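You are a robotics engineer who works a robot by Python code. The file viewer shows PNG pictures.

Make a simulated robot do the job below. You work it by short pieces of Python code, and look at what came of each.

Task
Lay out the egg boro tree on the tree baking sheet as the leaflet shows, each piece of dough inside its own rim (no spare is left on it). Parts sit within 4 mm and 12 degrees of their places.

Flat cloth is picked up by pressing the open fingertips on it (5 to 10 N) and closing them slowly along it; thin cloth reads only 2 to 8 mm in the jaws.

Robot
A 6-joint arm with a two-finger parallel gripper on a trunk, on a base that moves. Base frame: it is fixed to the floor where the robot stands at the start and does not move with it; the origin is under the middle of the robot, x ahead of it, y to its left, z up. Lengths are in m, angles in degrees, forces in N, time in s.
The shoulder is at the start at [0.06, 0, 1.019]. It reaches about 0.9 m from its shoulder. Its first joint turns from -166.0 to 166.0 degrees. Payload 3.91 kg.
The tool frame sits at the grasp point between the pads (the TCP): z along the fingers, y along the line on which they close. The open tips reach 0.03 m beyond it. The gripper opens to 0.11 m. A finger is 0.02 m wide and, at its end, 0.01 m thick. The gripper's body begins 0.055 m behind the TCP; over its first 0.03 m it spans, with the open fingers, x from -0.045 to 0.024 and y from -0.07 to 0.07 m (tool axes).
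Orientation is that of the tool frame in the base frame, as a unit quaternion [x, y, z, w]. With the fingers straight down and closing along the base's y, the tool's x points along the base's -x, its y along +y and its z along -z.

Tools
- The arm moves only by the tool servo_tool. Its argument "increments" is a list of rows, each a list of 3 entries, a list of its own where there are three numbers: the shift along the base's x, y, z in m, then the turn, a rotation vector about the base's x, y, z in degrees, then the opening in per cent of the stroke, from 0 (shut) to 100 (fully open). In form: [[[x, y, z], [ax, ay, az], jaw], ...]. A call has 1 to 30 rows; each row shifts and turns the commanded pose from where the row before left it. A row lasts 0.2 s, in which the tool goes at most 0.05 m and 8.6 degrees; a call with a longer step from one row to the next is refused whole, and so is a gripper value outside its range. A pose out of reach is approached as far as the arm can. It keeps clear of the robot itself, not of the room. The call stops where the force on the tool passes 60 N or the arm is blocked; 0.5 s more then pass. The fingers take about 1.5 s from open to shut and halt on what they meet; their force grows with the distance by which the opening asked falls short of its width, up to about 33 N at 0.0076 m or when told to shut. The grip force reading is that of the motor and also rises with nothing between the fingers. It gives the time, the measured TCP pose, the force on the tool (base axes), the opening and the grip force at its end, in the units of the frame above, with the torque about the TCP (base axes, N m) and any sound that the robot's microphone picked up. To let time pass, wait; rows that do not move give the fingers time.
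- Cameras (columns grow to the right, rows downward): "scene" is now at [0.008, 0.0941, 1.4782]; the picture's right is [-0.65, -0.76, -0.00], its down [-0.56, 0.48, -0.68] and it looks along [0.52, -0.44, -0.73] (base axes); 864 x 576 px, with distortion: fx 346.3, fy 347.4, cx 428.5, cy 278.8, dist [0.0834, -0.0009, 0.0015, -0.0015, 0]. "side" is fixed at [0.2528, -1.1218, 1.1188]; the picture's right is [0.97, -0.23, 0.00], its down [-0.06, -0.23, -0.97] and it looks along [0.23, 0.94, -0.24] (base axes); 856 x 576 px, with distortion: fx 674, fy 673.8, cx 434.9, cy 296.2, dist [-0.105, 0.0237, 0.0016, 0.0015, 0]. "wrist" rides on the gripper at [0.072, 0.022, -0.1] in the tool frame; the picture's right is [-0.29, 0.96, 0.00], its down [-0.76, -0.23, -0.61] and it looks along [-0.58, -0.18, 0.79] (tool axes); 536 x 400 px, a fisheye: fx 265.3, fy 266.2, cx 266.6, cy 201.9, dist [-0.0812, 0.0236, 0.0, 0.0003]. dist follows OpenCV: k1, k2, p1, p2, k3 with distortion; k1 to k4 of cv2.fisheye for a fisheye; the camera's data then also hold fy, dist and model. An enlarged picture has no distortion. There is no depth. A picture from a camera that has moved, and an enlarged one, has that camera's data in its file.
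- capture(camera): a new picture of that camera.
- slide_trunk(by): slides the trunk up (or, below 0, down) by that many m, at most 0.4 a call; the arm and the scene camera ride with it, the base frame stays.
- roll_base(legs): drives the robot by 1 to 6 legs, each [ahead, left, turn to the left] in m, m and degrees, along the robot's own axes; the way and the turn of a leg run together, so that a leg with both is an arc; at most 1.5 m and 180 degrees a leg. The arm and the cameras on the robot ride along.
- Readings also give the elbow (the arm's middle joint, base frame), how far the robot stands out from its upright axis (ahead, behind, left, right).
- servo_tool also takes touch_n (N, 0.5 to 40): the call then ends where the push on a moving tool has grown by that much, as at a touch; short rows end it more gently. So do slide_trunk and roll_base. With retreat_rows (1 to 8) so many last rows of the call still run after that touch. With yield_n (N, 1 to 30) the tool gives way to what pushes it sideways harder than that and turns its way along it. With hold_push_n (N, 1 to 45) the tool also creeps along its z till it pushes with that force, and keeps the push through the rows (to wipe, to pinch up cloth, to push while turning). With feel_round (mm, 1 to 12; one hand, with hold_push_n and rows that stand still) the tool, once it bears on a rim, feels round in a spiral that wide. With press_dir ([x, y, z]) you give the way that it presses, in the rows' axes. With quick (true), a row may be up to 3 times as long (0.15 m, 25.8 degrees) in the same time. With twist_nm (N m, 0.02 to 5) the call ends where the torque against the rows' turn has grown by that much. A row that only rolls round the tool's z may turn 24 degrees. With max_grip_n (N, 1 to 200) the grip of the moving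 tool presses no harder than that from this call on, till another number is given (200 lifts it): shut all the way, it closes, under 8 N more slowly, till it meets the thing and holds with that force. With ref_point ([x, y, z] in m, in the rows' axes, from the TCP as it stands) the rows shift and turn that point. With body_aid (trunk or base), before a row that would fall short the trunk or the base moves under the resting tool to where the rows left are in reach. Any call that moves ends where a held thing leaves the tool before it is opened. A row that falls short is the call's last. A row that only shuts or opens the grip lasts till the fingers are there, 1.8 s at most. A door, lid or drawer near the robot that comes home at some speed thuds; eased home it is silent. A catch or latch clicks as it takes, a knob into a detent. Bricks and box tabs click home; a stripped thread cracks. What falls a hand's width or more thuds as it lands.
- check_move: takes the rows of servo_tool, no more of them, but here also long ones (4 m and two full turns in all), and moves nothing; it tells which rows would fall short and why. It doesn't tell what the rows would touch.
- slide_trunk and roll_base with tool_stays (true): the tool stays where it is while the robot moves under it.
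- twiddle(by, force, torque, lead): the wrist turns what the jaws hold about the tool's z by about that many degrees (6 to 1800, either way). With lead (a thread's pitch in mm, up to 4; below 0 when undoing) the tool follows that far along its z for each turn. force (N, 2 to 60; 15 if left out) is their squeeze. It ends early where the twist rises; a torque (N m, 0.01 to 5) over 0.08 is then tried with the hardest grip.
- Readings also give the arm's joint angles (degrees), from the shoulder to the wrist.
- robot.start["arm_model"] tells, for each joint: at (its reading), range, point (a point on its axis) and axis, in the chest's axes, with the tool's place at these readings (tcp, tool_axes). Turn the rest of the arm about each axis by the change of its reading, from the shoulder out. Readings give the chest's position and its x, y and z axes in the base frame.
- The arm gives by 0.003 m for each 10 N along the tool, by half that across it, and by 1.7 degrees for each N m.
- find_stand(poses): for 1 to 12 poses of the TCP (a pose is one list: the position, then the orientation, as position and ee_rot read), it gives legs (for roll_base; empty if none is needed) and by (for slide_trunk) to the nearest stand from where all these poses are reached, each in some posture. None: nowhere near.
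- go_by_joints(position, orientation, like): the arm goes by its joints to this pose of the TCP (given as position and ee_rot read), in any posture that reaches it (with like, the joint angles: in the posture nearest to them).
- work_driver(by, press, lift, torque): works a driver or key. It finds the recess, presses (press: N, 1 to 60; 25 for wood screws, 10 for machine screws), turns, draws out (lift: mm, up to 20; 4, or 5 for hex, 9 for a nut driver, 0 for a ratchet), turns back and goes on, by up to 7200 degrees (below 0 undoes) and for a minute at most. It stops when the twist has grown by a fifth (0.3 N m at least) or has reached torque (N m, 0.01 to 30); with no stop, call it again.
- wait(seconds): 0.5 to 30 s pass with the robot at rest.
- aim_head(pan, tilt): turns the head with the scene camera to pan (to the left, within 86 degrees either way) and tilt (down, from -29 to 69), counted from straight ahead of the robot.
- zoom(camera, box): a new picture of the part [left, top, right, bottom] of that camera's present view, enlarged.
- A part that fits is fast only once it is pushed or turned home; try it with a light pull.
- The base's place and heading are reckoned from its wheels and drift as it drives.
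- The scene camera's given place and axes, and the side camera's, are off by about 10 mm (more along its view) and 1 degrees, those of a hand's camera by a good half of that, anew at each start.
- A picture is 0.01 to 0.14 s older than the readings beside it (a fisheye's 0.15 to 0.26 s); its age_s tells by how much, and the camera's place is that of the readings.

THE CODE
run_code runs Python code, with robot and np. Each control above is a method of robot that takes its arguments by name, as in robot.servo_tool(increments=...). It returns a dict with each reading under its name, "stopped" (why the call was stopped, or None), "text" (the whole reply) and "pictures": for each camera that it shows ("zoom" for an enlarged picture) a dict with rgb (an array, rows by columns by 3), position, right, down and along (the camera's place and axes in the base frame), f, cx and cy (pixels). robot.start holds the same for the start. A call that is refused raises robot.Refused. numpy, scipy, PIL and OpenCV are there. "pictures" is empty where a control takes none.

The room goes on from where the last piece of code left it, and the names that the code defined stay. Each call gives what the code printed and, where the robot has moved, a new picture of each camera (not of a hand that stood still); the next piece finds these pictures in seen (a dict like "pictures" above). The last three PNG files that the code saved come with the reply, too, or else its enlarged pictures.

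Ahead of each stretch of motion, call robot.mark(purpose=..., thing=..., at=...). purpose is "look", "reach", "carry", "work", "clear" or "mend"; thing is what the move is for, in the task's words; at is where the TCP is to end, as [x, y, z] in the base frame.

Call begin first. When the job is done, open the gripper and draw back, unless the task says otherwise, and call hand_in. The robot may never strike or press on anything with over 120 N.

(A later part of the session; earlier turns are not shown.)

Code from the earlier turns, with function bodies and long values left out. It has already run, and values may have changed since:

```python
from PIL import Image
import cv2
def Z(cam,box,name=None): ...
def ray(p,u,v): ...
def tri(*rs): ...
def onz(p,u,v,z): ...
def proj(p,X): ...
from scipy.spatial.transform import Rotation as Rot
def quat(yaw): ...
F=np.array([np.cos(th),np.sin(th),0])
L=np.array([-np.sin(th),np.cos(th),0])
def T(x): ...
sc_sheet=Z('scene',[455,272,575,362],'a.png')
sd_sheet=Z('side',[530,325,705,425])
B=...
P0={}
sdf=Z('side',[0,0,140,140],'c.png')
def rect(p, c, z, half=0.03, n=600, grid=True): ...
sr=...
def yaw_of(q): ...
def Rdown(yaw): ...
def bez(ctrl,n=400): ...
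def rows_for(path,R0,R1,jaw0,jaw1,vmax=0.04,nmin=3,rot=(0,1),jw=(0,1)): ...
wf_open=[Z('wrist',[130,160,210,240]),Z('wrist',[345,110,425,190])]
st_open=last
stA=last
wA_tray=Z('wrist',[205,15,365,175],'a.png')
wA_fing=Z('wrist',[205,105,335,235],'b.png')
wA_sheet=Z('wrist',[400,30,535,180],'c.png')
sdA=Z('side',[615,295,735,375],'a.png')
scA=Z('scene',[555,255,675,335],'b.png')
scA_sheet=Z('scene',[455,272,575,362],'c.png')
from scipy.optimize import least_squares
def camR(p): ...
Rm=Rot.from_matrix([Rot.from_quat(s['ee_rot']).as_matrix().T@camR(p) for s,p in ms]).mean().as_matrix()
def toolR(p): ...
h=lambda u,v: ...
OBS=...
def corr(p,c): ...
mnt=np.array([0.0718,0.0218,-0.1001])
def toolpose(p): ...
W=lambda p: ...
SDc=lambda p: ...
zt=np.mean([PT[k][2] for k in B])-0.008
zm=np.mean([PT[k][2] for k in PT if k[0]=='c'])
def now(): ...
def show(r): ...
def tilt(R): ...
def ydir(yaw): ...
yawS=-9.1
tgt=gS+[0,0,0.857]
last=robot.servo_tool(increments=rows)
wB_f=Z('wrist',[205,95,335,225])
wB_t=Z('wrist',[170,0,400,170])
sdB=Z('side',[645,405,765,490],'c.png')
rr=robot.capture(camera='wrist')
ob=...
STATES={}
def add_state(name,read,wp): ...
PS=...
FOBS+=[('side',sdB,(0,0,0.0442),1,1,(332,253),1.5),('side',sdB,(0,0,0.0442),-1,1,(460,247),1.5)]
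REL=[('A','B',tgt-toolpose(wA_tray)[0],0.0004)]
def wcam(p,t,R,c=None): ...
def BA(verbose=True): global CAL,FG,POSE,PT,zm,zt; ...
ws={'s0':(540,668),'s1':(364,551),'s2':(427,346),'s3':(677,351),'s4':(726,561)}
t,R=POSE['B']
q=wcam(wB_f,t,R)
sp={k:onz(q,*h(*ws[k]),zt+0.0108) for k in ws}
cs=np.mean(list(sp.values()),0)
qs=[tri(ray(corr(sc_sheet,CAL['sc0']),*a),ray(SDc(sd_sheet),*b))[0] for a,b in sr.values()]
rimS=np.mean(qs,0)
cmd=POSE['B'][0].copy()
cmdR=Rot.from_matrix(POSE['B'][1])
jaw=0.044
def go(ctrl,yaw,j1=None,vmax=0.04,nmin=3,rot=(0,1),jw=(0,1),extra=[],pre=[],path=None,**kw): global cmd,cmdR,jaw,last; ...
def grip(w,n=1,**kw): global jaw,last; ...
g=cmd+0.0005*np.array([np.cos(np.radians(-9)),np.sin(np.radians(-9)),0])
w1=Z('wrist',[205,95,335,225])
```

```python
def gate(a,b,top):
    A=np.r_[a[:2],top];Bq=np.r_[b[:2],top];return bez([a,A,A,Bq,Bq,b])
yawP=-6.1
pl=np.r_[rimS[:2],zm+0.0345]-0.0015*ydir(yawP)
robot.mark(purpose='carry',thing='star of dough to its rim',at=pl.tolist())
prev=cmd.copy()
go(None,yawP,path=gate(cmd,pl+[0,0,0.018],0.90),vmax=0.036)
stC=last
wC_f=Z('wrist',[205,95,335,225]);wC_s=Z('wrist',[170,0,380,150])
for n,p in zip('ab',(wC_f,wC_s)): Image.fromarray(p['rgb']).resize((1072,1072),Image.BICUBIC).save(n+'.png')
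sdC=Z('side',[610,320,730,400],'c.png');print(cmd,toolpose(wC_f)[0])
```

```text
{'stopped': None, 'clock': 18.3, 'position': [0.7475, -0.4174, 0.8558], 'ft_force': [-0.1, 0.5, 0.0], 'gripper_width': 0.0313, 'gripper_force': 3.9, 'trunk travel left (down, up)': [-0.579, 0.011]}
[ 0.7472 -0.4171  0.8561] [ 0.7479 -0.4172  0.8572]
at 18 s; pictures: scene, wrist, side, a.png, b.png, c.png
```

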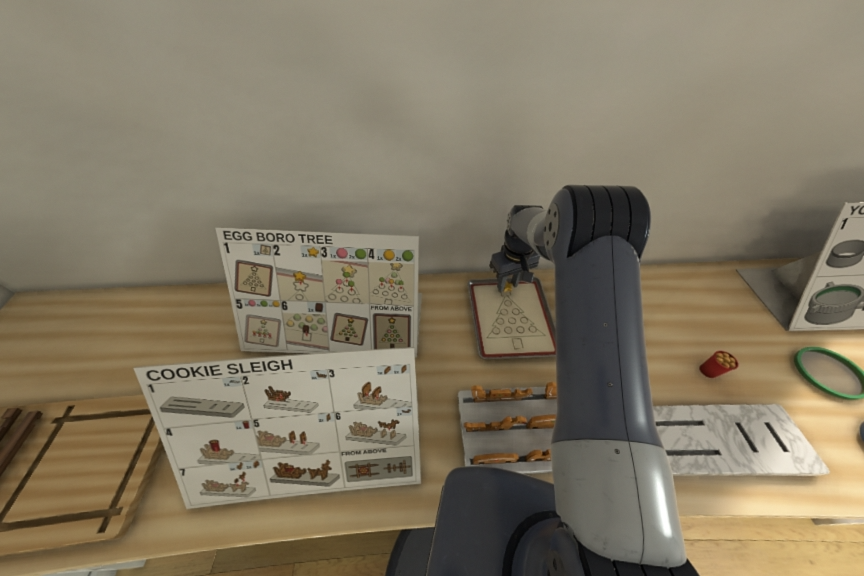

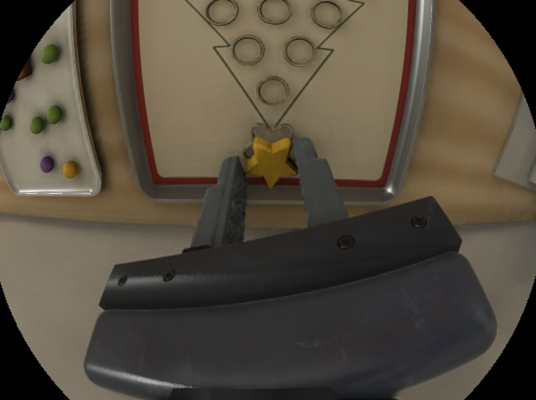

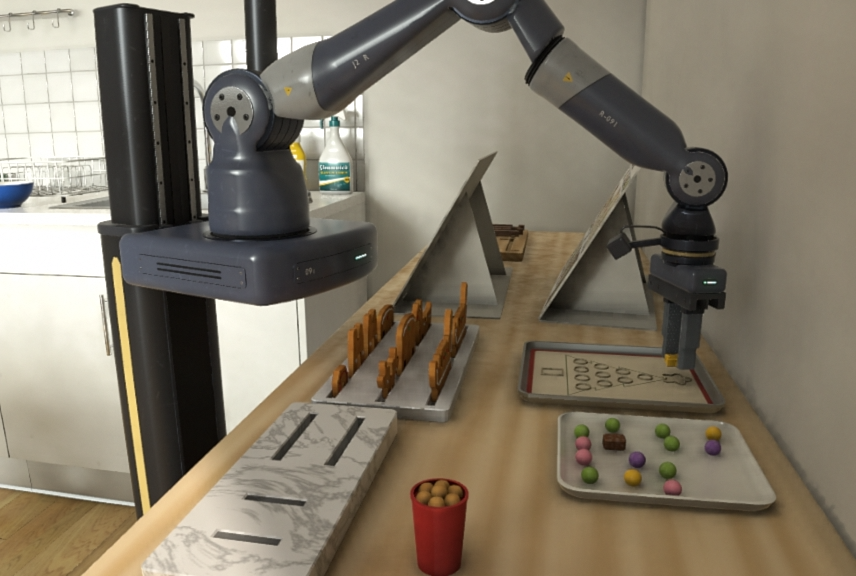

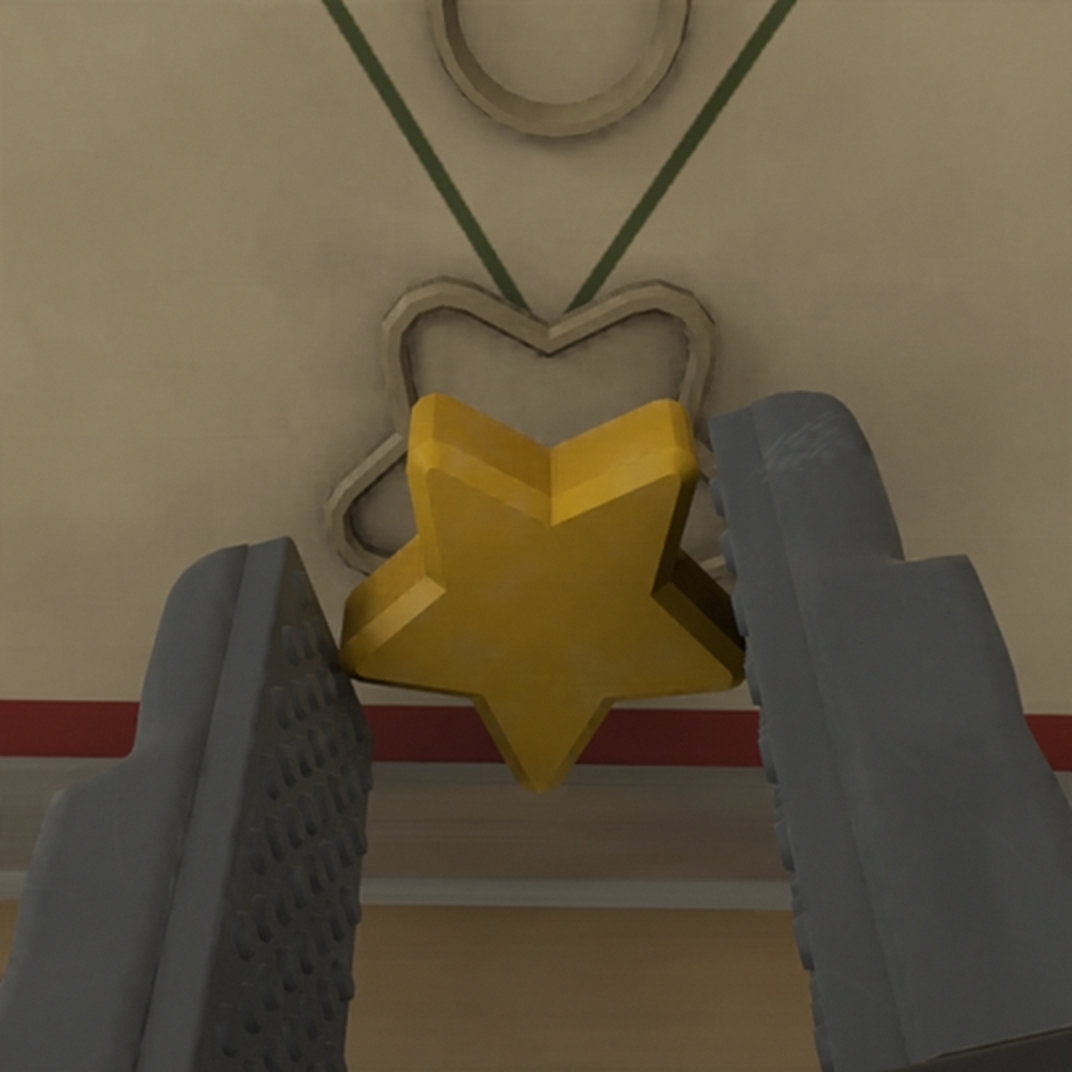

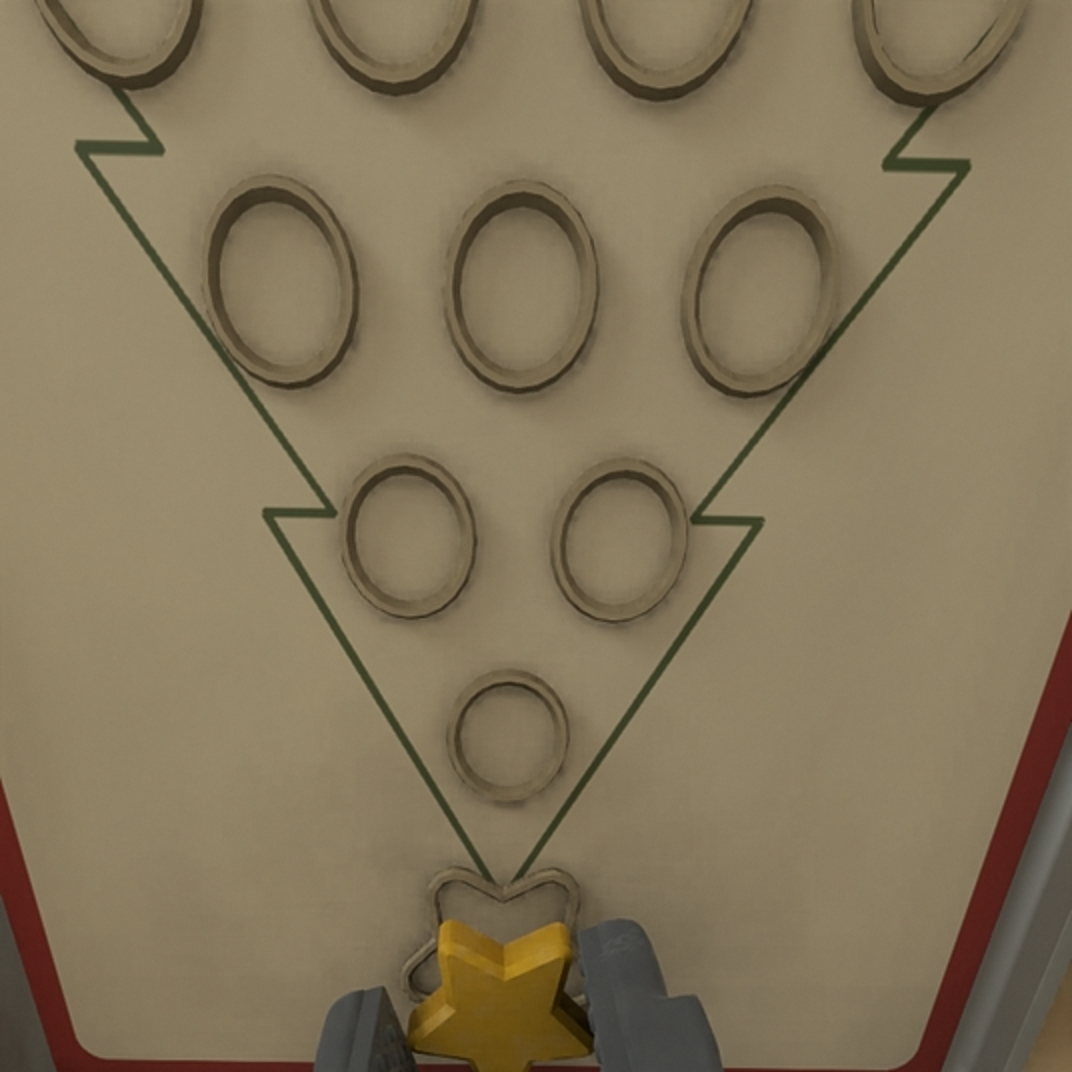

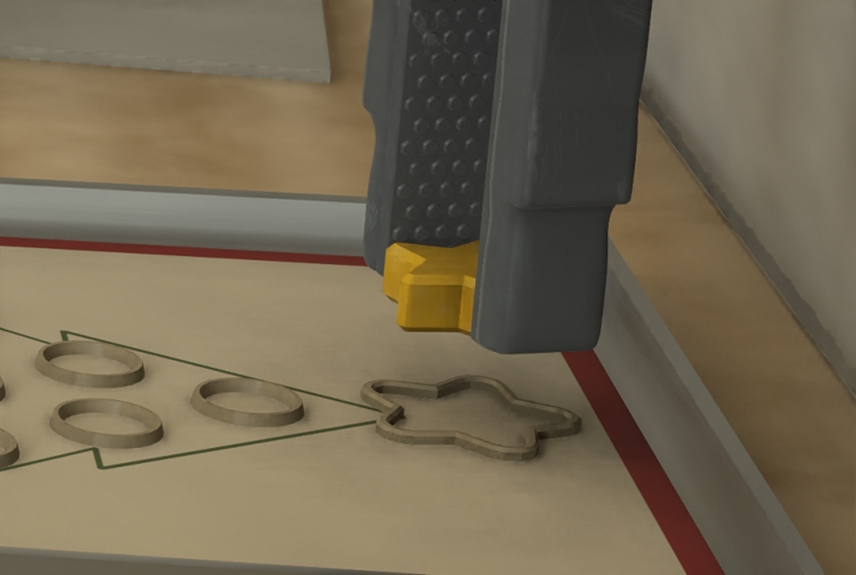

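```python
add_state('C',stC,wC_f)
PS.update({id(wC_f):'C',id(wC_s):'C',id(sdC):'C'})
for k,uv in {'cMR':(80,147),'cML':(967,164),'cUR':(266,513),'cUL':(761,522)}.items(): OBS.append(('wrist',wC_s,k,h(*uv),0.8))
for k,uv in {'cUL':(63,332),'cUR':(101,467)}.items(): OBS.append(('side',sdC,k,uv,1.5))
FOBS+=[('side',sdC,(0,0,0.0313),1,-1,(471,335),2),('side',sdB,(0,0,0.0442),1,-1,(490,405),2)]
REL.append(('B','C',cmd-POSE['B'][0],0.0006))
BA(False)
t,R=POSE['C'];print(cmd,t)
q=wcam(wC_f,t,R);q0=wcam(wC_f,np.zeros(3),np.eye(3))
# star outline in tool frame (top of side wall, 10.8 mm over its base)
zs=0.0345-0.0108
tips=[(540,792),(341,663),(411,448),(694,454),(745,676)];notch=[(551,496),(427,575),(473,696),(613,701),(674,583)]
tp=np.array([onz(q0,*h(*uv),zs) for uv in tips]);nt=np.array([onz(q0,*h(*uv),zs) for uv in notch])
print('star in tool',tp.mean(0)*1000,nt.mean(0)*1000)
outl=np.array([tp[0],nt[2],tp[1],nt[1],tp[2],nt[0],tp[3],nt[4],tp[4],nt[3]])@R.T+t
zr=zm+0.002
ims=[]
for p in (q,SDc(sdC),corr(scA_sheet,CAL['scA'])):
    im=rect(p,rimS,zr,0.03,600).copy()
    px=np.stack([299.5-((outl-rimS)@L)*1e4,299.5-((outl-rimS)@F)*1e4],1)
    cv2.polylines(im,[px.round().astype(np.int32)],True,(255,0,0),1);ims.append(im)
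Image.fromarray(np.hstack(ims)).save('a.png')
im=rect(wcam(wC_s,t,R),PT['r5']+0.02*F,zm+0.003,0.06,1000).copy()
for k in PT:
    if k[0]=='r':
        d=PT[k]-(PT['r5']+0.02*F);cv2.circle(im,(int(round(499.5-d@L/0.00012)),int(round(499.5-d@F/0.00012))),int(0.0095/0.00012),(255,0,0),1)
Image.fromarray(im).save('b.png')
```

```text
rms 0.4481587597040563 finger [-0.0003  0.0008]
sc0 [-3.3837 -8.519  15.6815] [-0.161   0.1138  0.0272]
scA [-3.7523 -8.6065 16.1644] [-0.1763  0.1379 -0.0179]
side [-9.4755  0.4063  4.5857] [-0.3509  1.2385  0.1903]
wrist [-2.2286  4.3427 -6.2107] [0.089  0.0717 0.1016]
O [-0.0012 -0.4426  1.1585] [ 0.0674 -0.073  -0.    ] -42.55346983906402
A [ 0.5927 -0.617   0.9496] [ 0.0842 -0.3883 -0.0005] -8.656732323601194
B [ 0.6335 -0.6438  0.8574] [-0.0752  0.108  -0.0001] -9.015703372939976
C [ 0.7471 -0.417   0.8567] [-0.1274  0.2589 -0.0003] -6.575767136695063
finger res [-0.4  0.5 -0.1 -0.2 -0.3 -0.7 -0.5 -3.7 -0.1  0.4 -0.1  0.4 -0.4 -0.4 -0.2 -0.2  0.3  0.3 -1.1 -0.3 -1.4  0.8  0.1 -0.   0.  -0.1  0.8 -1.1 -0.2
 -0.8 -2.5  0.3  1.2  0.3]
tray 0.8017504101722615 mat 0.80320456940589
[ 0.7472 -0.4171  0.8561] [ 0.7471 -0.417   0.8567]
star in tool [ 0.8385  1.388  23.7   ] [ 0.8554  1.5003 23.7   ]
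at 18 s; pictures: a.png, b.png
```

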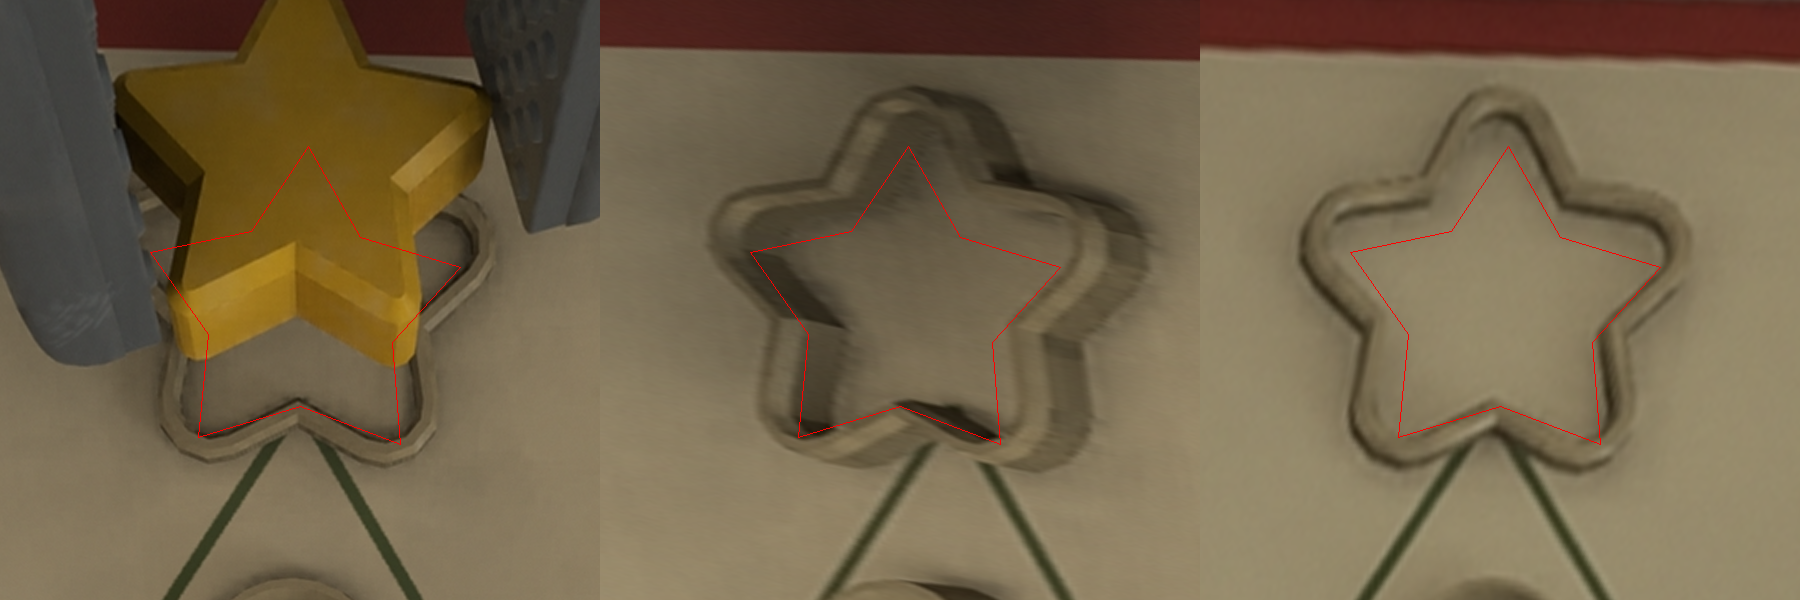

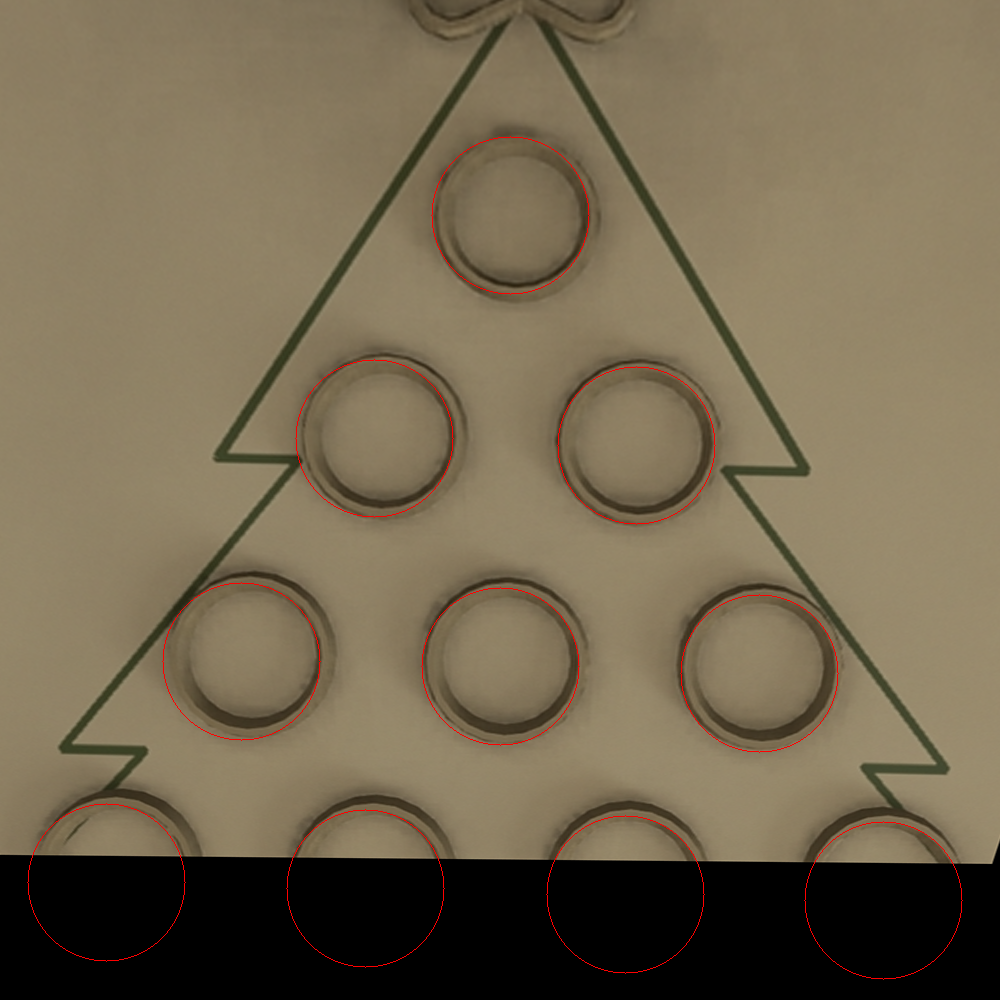

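```python
im=cv2.resize(sdC['rgb'],None,fx=2,fy=2,interpolation=cv2.INTER_CUBIC)
for dz,col in ((0,(255,0,0)),(-0.0096,(0,0,255))):
    uv=proj(SDc(sdC),outl+[0,0,dz]);cv2.polylines(im,[(uv*2+0.5).round().astype(np.int32)],True,col,1)
o2=outl+0.0018*F+0.0005*L;o2[:,2]=zr
uv=proj(SDc(sdC),o2);cv2.polylines(im,[(uv*2+0.5).round().astype(np.int32)],True,(0,255,0),1)
Image.fromarray(im[400:1000,600:1350]).resize((1500,1200),Image.BICUBIC).save('a.png')
```

```text
at 18 s; pictures: a.png
```

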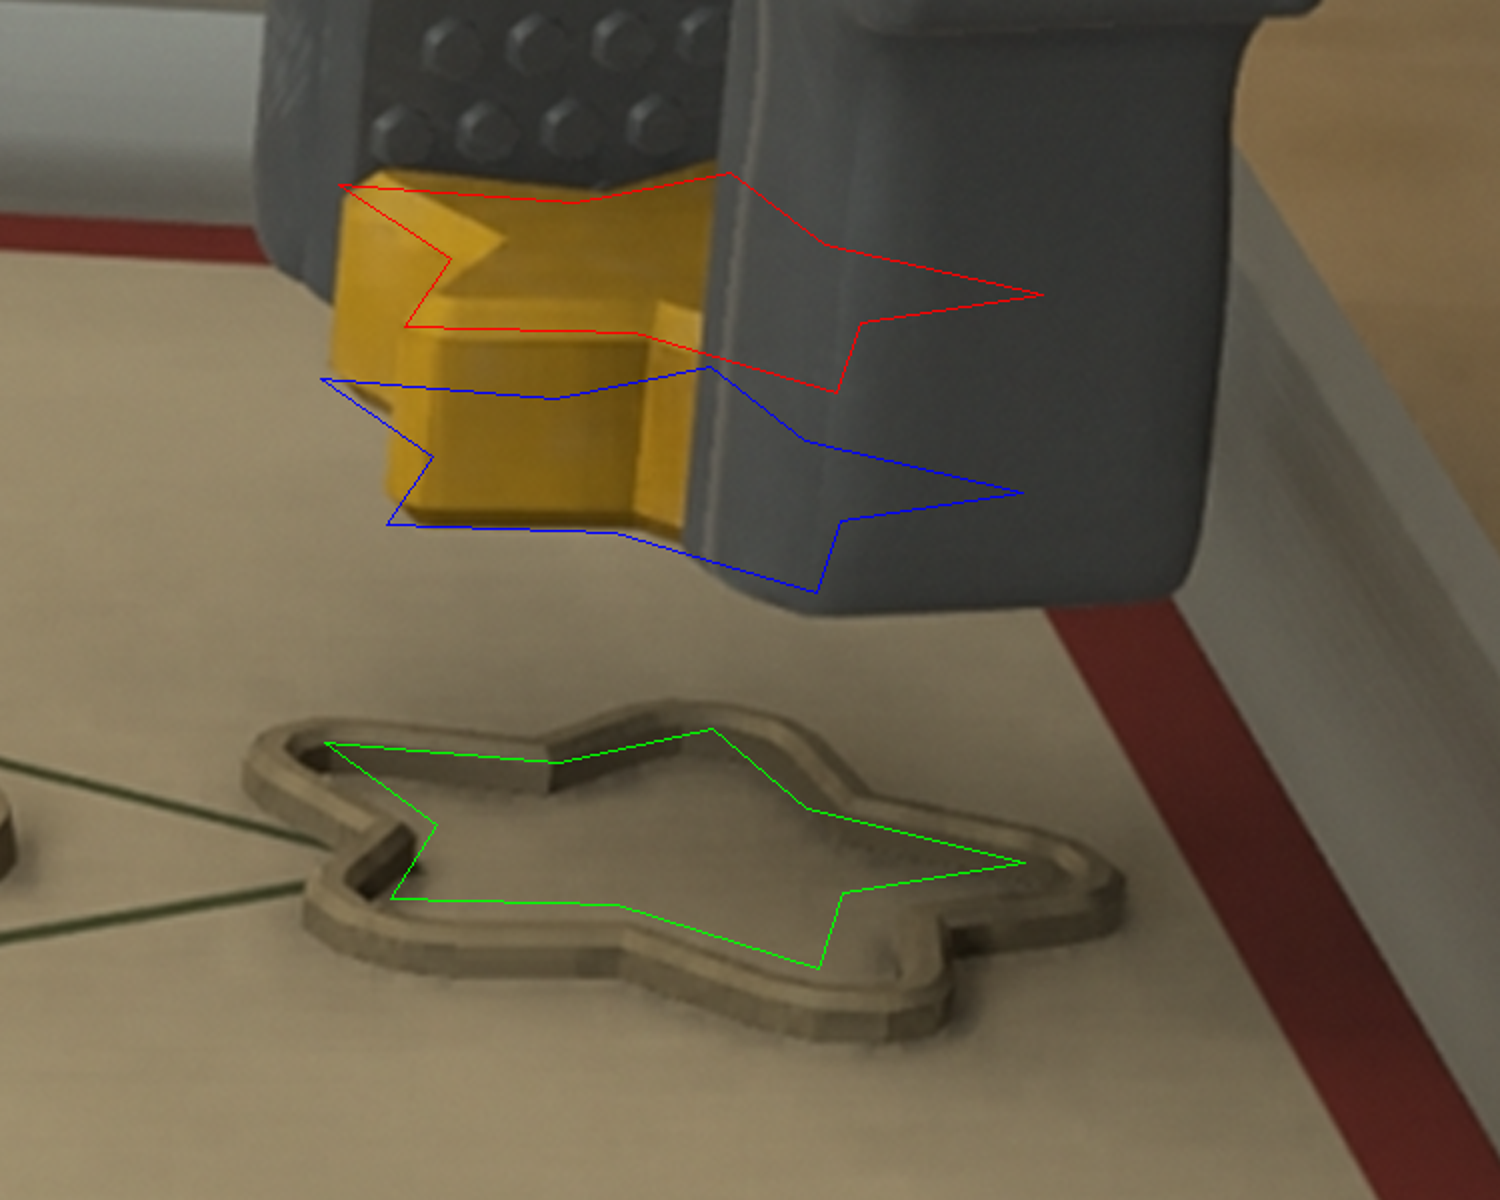

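```python
cmd=POSE['C'][0].copy()
e=cmd+0.0018*F+0.0005*L;e[2]=zm+0.0347
robot.mark(purpose='carry',thing='star of dough to its rim',at=e.tolist())
go([e+[0,0,0.012],e+[0,0,0.008],e],-5.1,vmax=0.006)
w1=Z('wrist',[205,95,335,225]);Image.fromarray(w1['rgb']).resize((1072,1072),Image.BICUBIC).save('a.png')
s1=Z('side',[610,330,730,410],'b.png')
```

```text
{'stopped': None, 'clock': 19.5, 'position': [0.7507, -0.4165, 0.8392], 'ft_force': [-1.1, -0.1, 2.3], 'gripper_width': 0.0313, 'gripper_force': 4.8, 'trunk travel left (down, up)': [-0.579, 0.011]}
at 20 s; pictures: scene, wrist, side, a.png, b.png
```

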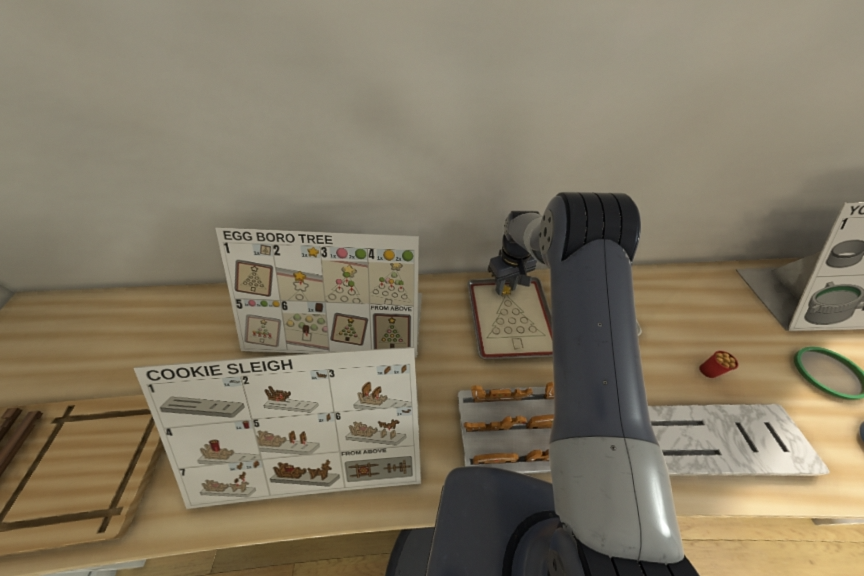

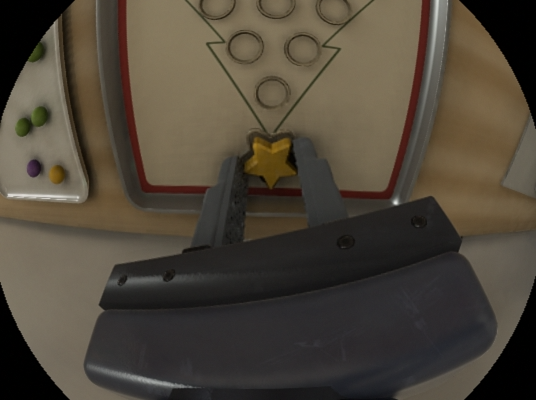

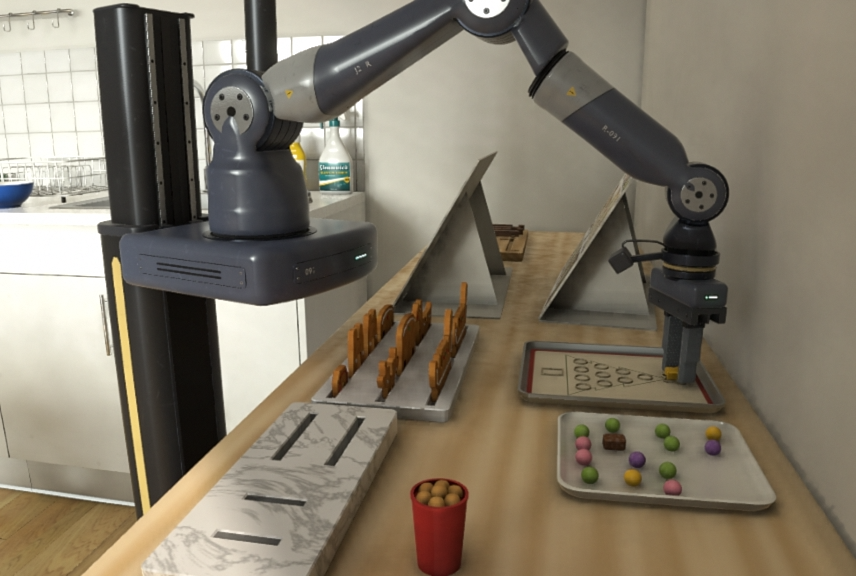

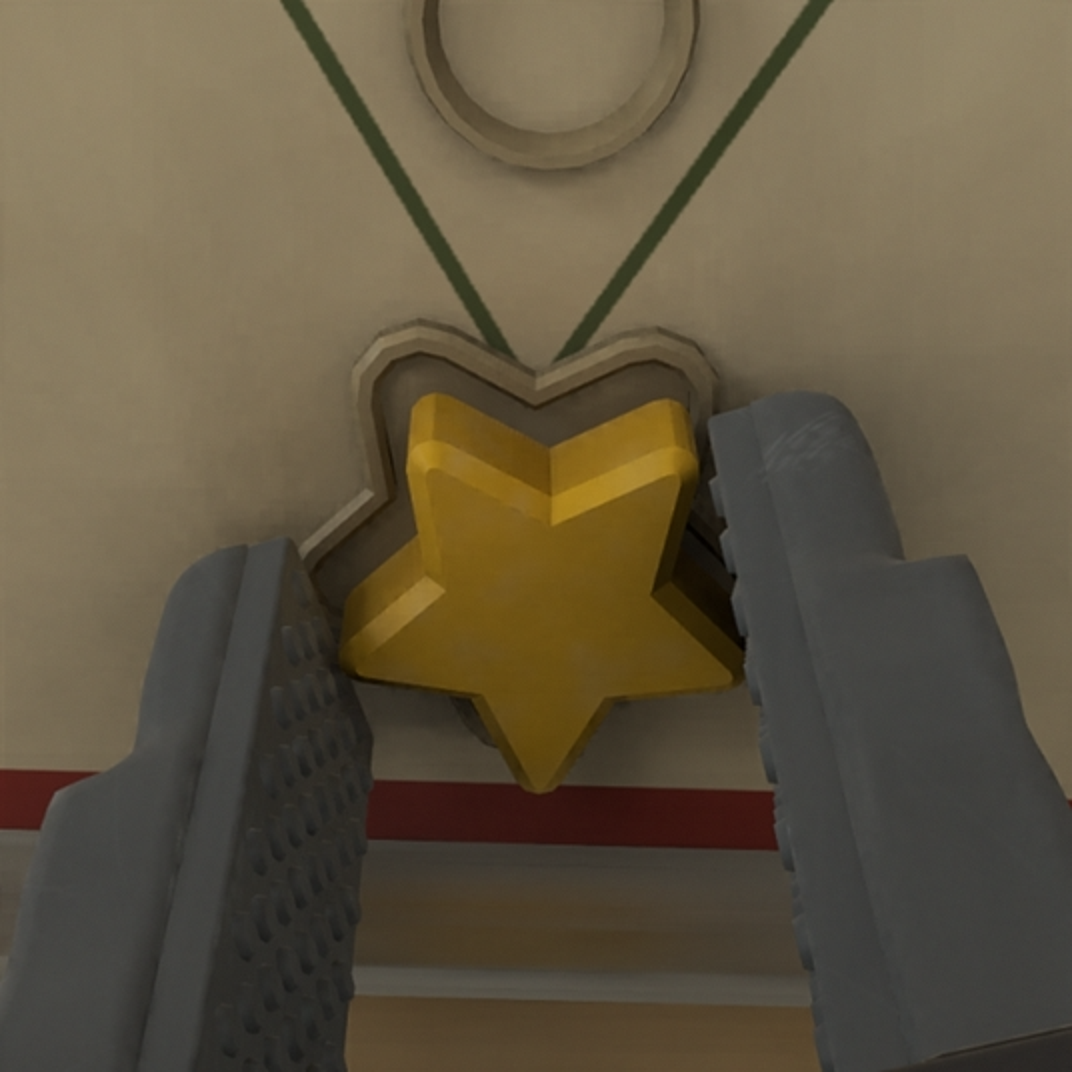

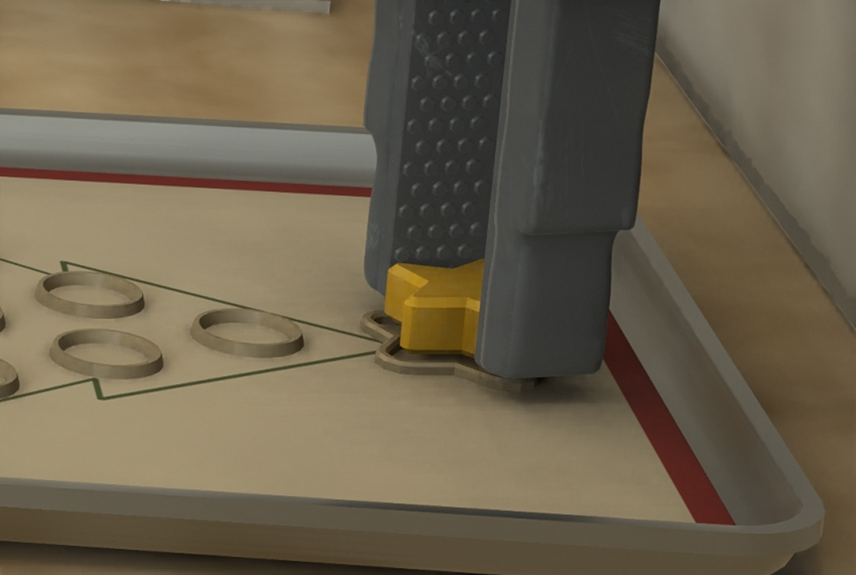

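```python
stD=last
qC=wcam(wC_s,*POSE['C']);qCf=wcam(wC_f,*POSE['C'])
def on(q,u,v): return onz(q,*h(u,v),zm)[:2]
def inter(a,b,c,d):
    s=np.linalg.solve(np.array([b-a,c-d]).T,c-a);return a+s[0]*(b-a)
UR,UL,MR,ML=on(qC,266,513),on(qC,761,522),on(qC,80,147),on(qC,967,164)
nUR,nUL,nMR,nML=on(qC,334,513),on(qC,694,520),on(qC,160,149),on(qC,886,164)
apex=inter(UR,on(qCf,520,305),UL,on(qCf,575,305))
poly=np.array([apex,UR,nUR,MR,nMR,PT['cBR'][:2],PT['cBL'][:2],nML,ML,nUL,UL,apex])
def greenpts(p):
    im=p['rgb'].astype(float);r_,g_,b_=im[...,0],im[...,1],im[...,2]
    m=(g_>r_*0.98)&(g_>b_*1.25)&(g_>25)
    m=m.astype(np.uint8);big=cv2.dilate(cv2.morphologyEx(m,cv2.MORPH_OPEN,np.ones((13,13),np.uint8)),np.ones((15,15),np.uint8))
    v,u=np.nonzero(m&~big&1);return np.stack([u,v],1).astype(float)
def backp(q,uv,z):
    d=((uv[:,0:1]-q['cx'])/q['f'])*q['right']+((uv[:,1:2]-q['cy'])/q['f'])*q['down']+q['along']
    return q['position']+d*((z-q['position'][2])/d[:,2:3])
def segd(X):
    A=poly[:-1];D=poly[1:]-A;Ln=np.linalg.norm(D,axis=1);U=D/Ln[:,None]
    rel=X[:,None,:2]-A;s=np.clip((rel*U).sum(2),0,Ln);dd=np.linalg.norm(rel-s[...,None]*U,axis=2);j=dd.argmin(1);i=np.arange(len(X))
    return dd[i,j]*np.sign(rel[i,j,0]*U[j,1]-rel[i,j,1]*U[j,0])
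def loc_sheet(p,t0,R0):
    uv=greenpts(p);uv=uv[np.abs(segd(backp(wcam(p,t0,R0),uv,zm)))<0.004]
    def pose(x): return t0+x[:3],Rot.from_rotvec(x[3:]).as_matrix()@R0
    x=np.zeros(6)
    for thr in (0.004,0.0009):
        uv=uv[np.abs(segd(backp(wcam(p,*pose(x)),uv,zm)))<thr]
        wgt=np.sqrt(300/len(uv))
        f=lambda x:np.r_[segd(backp(wcam(p,*pose(x)),uv,zm))/0.0003*wgt,x[:3]/0.003,x[3:5]/0.003,x[5]/0.01]
        x=least_squares(f,x,x_scale=0.001).x
    t,R=pose(x);Rr=Rot.from_matrix(R)
    print('loc',len(uv),'rms',round(np.std(segd(backp(wcam(p,t,R),uv,zm)))*1000,2),t,'tilt',tilt(Rr)[:2],'yaw',round(yaw_of(Rr.as_quat()),2))
    return t,R
loc_sheet(wC_s,*POSE['C'])
wD=Z('wrist',[170,0,380,150]);tD,RD=loc_sheet(wD,cmd,cmdR.as_matrix())
print('cmd',cmd,'cam',toolpose(wD)[0],last['position'],last['ee_rot'],last['joint angles'],stC['joint angles'])
star_t=np.array([tp[0],nt[2],tp[1],nt[1],tp[2],nt[0],tp[3],nt[4],tp[4],nt[3]])
goal=outl.mean(0)+0.0018*F+0.0005*L
oD=star_t@RD.T+tD;print('off goal (f,l)',T(oD.mean(0)-goal)[:2]*1000,'base over mat',(oD[:,2].mean()-0.0108-zm)*1000)
im=cv2.resize(s1['rgb'],None,fx=2,fy=2,interpolation=cv2.INTER_CUBIC)
for dz,col in ((0,(255,0,0)),(-0.0096,(0,0,255))):
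    uv=proj(SDc(s1),oD+[0,0,dz]);cv2.polylines(im,[(uv*2+0.5).round().astype(np.int32)],True,col,1)
Image.fromarray(im[400:900,600:1350]).resize((1500,1000),Image.BICUBIC).save('a.png')
```

```text
loc 3528 rms 0.27 [ 0.7471 -0.4169  0.8565] tilt [-0.0727  0.2234] yaw -6.56
loc 4840 rms 0.28 [ 0.7502 -0.4167  0.8398] tilt [0.0337 0.1188] yaw -5.59
cmd [ 0.749  -0.4172  0.8379] cam [ 0.75   -0.4172  0.838 ] [0.7507, -0.4165, 0.8392] [0.049, 0.999, -0.001, -0.004] [-12.0, 73.5, 0.0, 53.6, -0.4, 53.2, -24.8] [-11.8, 70.9, 0.0, 55.4, -0.3, 53.7, -24.0]
off goal (f,l) [0.8803 1.0258] base over mat 2.056193135708262
at 20 s; pictures: a.png
```

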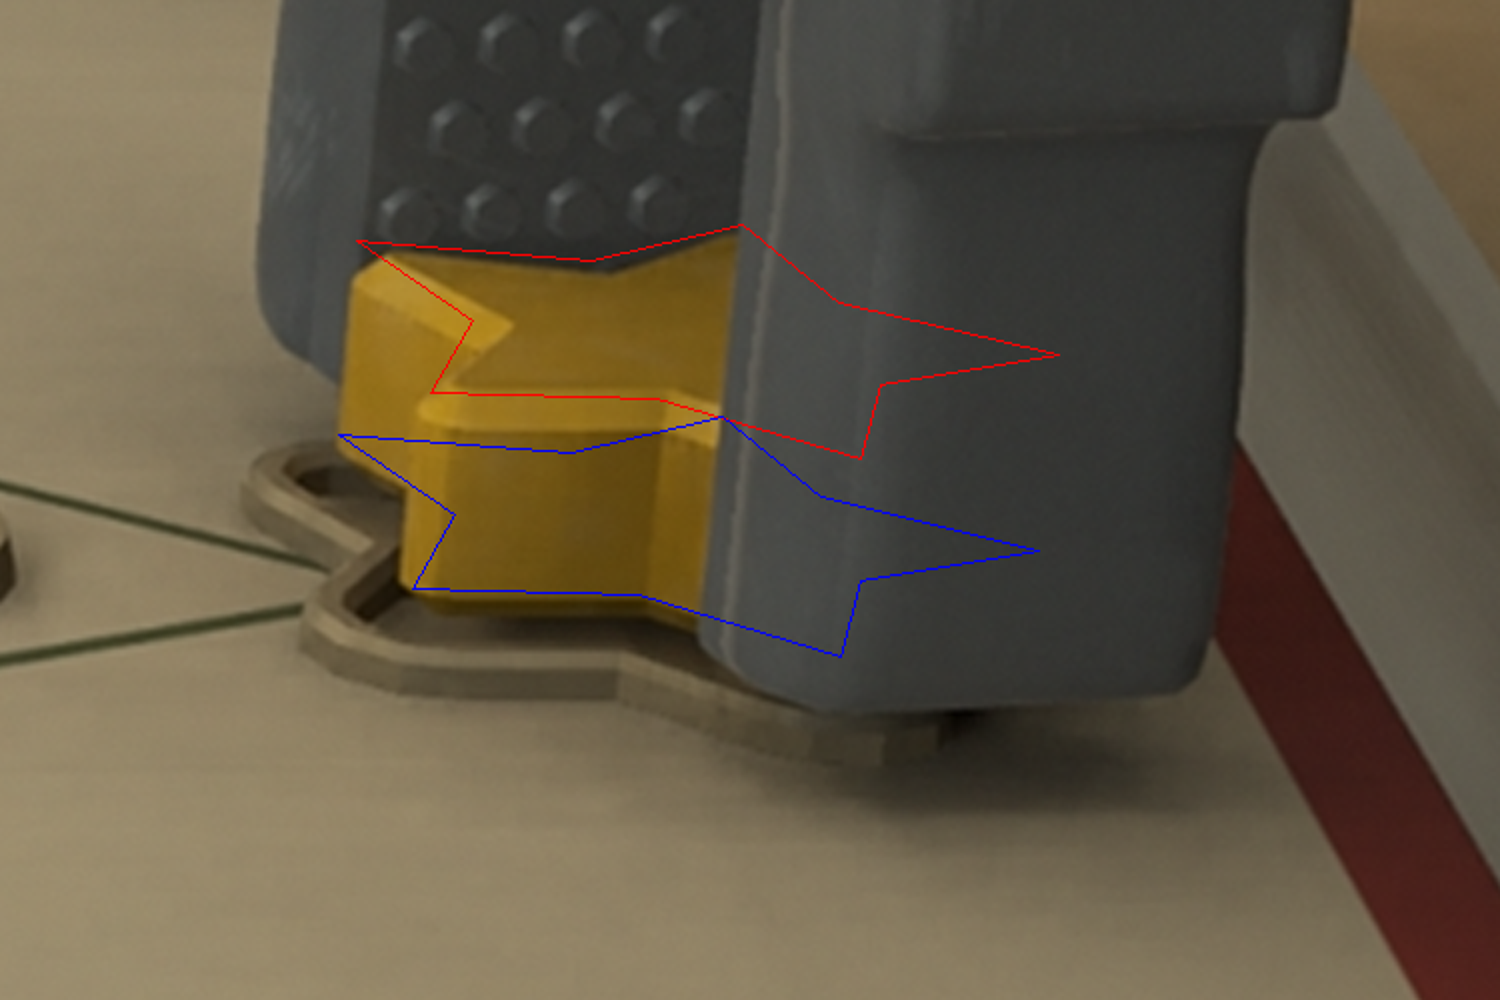

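```python
d=-0.0009*F-0.0010*L+np.array([0,0,-0.0002])
last=robot.servo_tool(increments=[[(d/2).tolist(),[0,0,0],0]]*2);show(last)
w1=Z('wrist',[205,95,335,225]);Image.fromarray(w1['rgb']).resize((1072,1072),Image.BICUBIC).save('a.png')
s1=Z('side',[610,330,730,410],'b.png')
wD=Z('wrist',[170,0,380,150]);tD,RD=loc_sheet(wD,cmd,cmdR.as_matrix())
oD=star_t@RD.T+tD;print('off goal (f,l)',T(oD.mean(0)-goal)[:2]*1000,'base over mat',(oD[:,2].mean()-0.0108-zm)*1000,toolpose(wD)[0])
```

```text
{'stopped': None, 'clock': 20.5, 'position': [0.7482, -0.4169, 0.8376], 'ft_force': [0.1, -1.0, -0.7], 'gripper_width': 0.0313, 'gripper_force': 3.8, 'trunk travel left (down, up)': [-0.579, 0.011]}
loc 5057 rms 0.28 [ 0.7497 -0.4174  0.8371] tilt [-0.0002  0.0573] yaw -5.6
off goal (f,l) [0.7387 0.1845] base over mat -0.6174499984311632 [ 0.7477 -0.4171  0.8367]
at 21 s; pictures: scene, wrist, side, a.png, b.png
```

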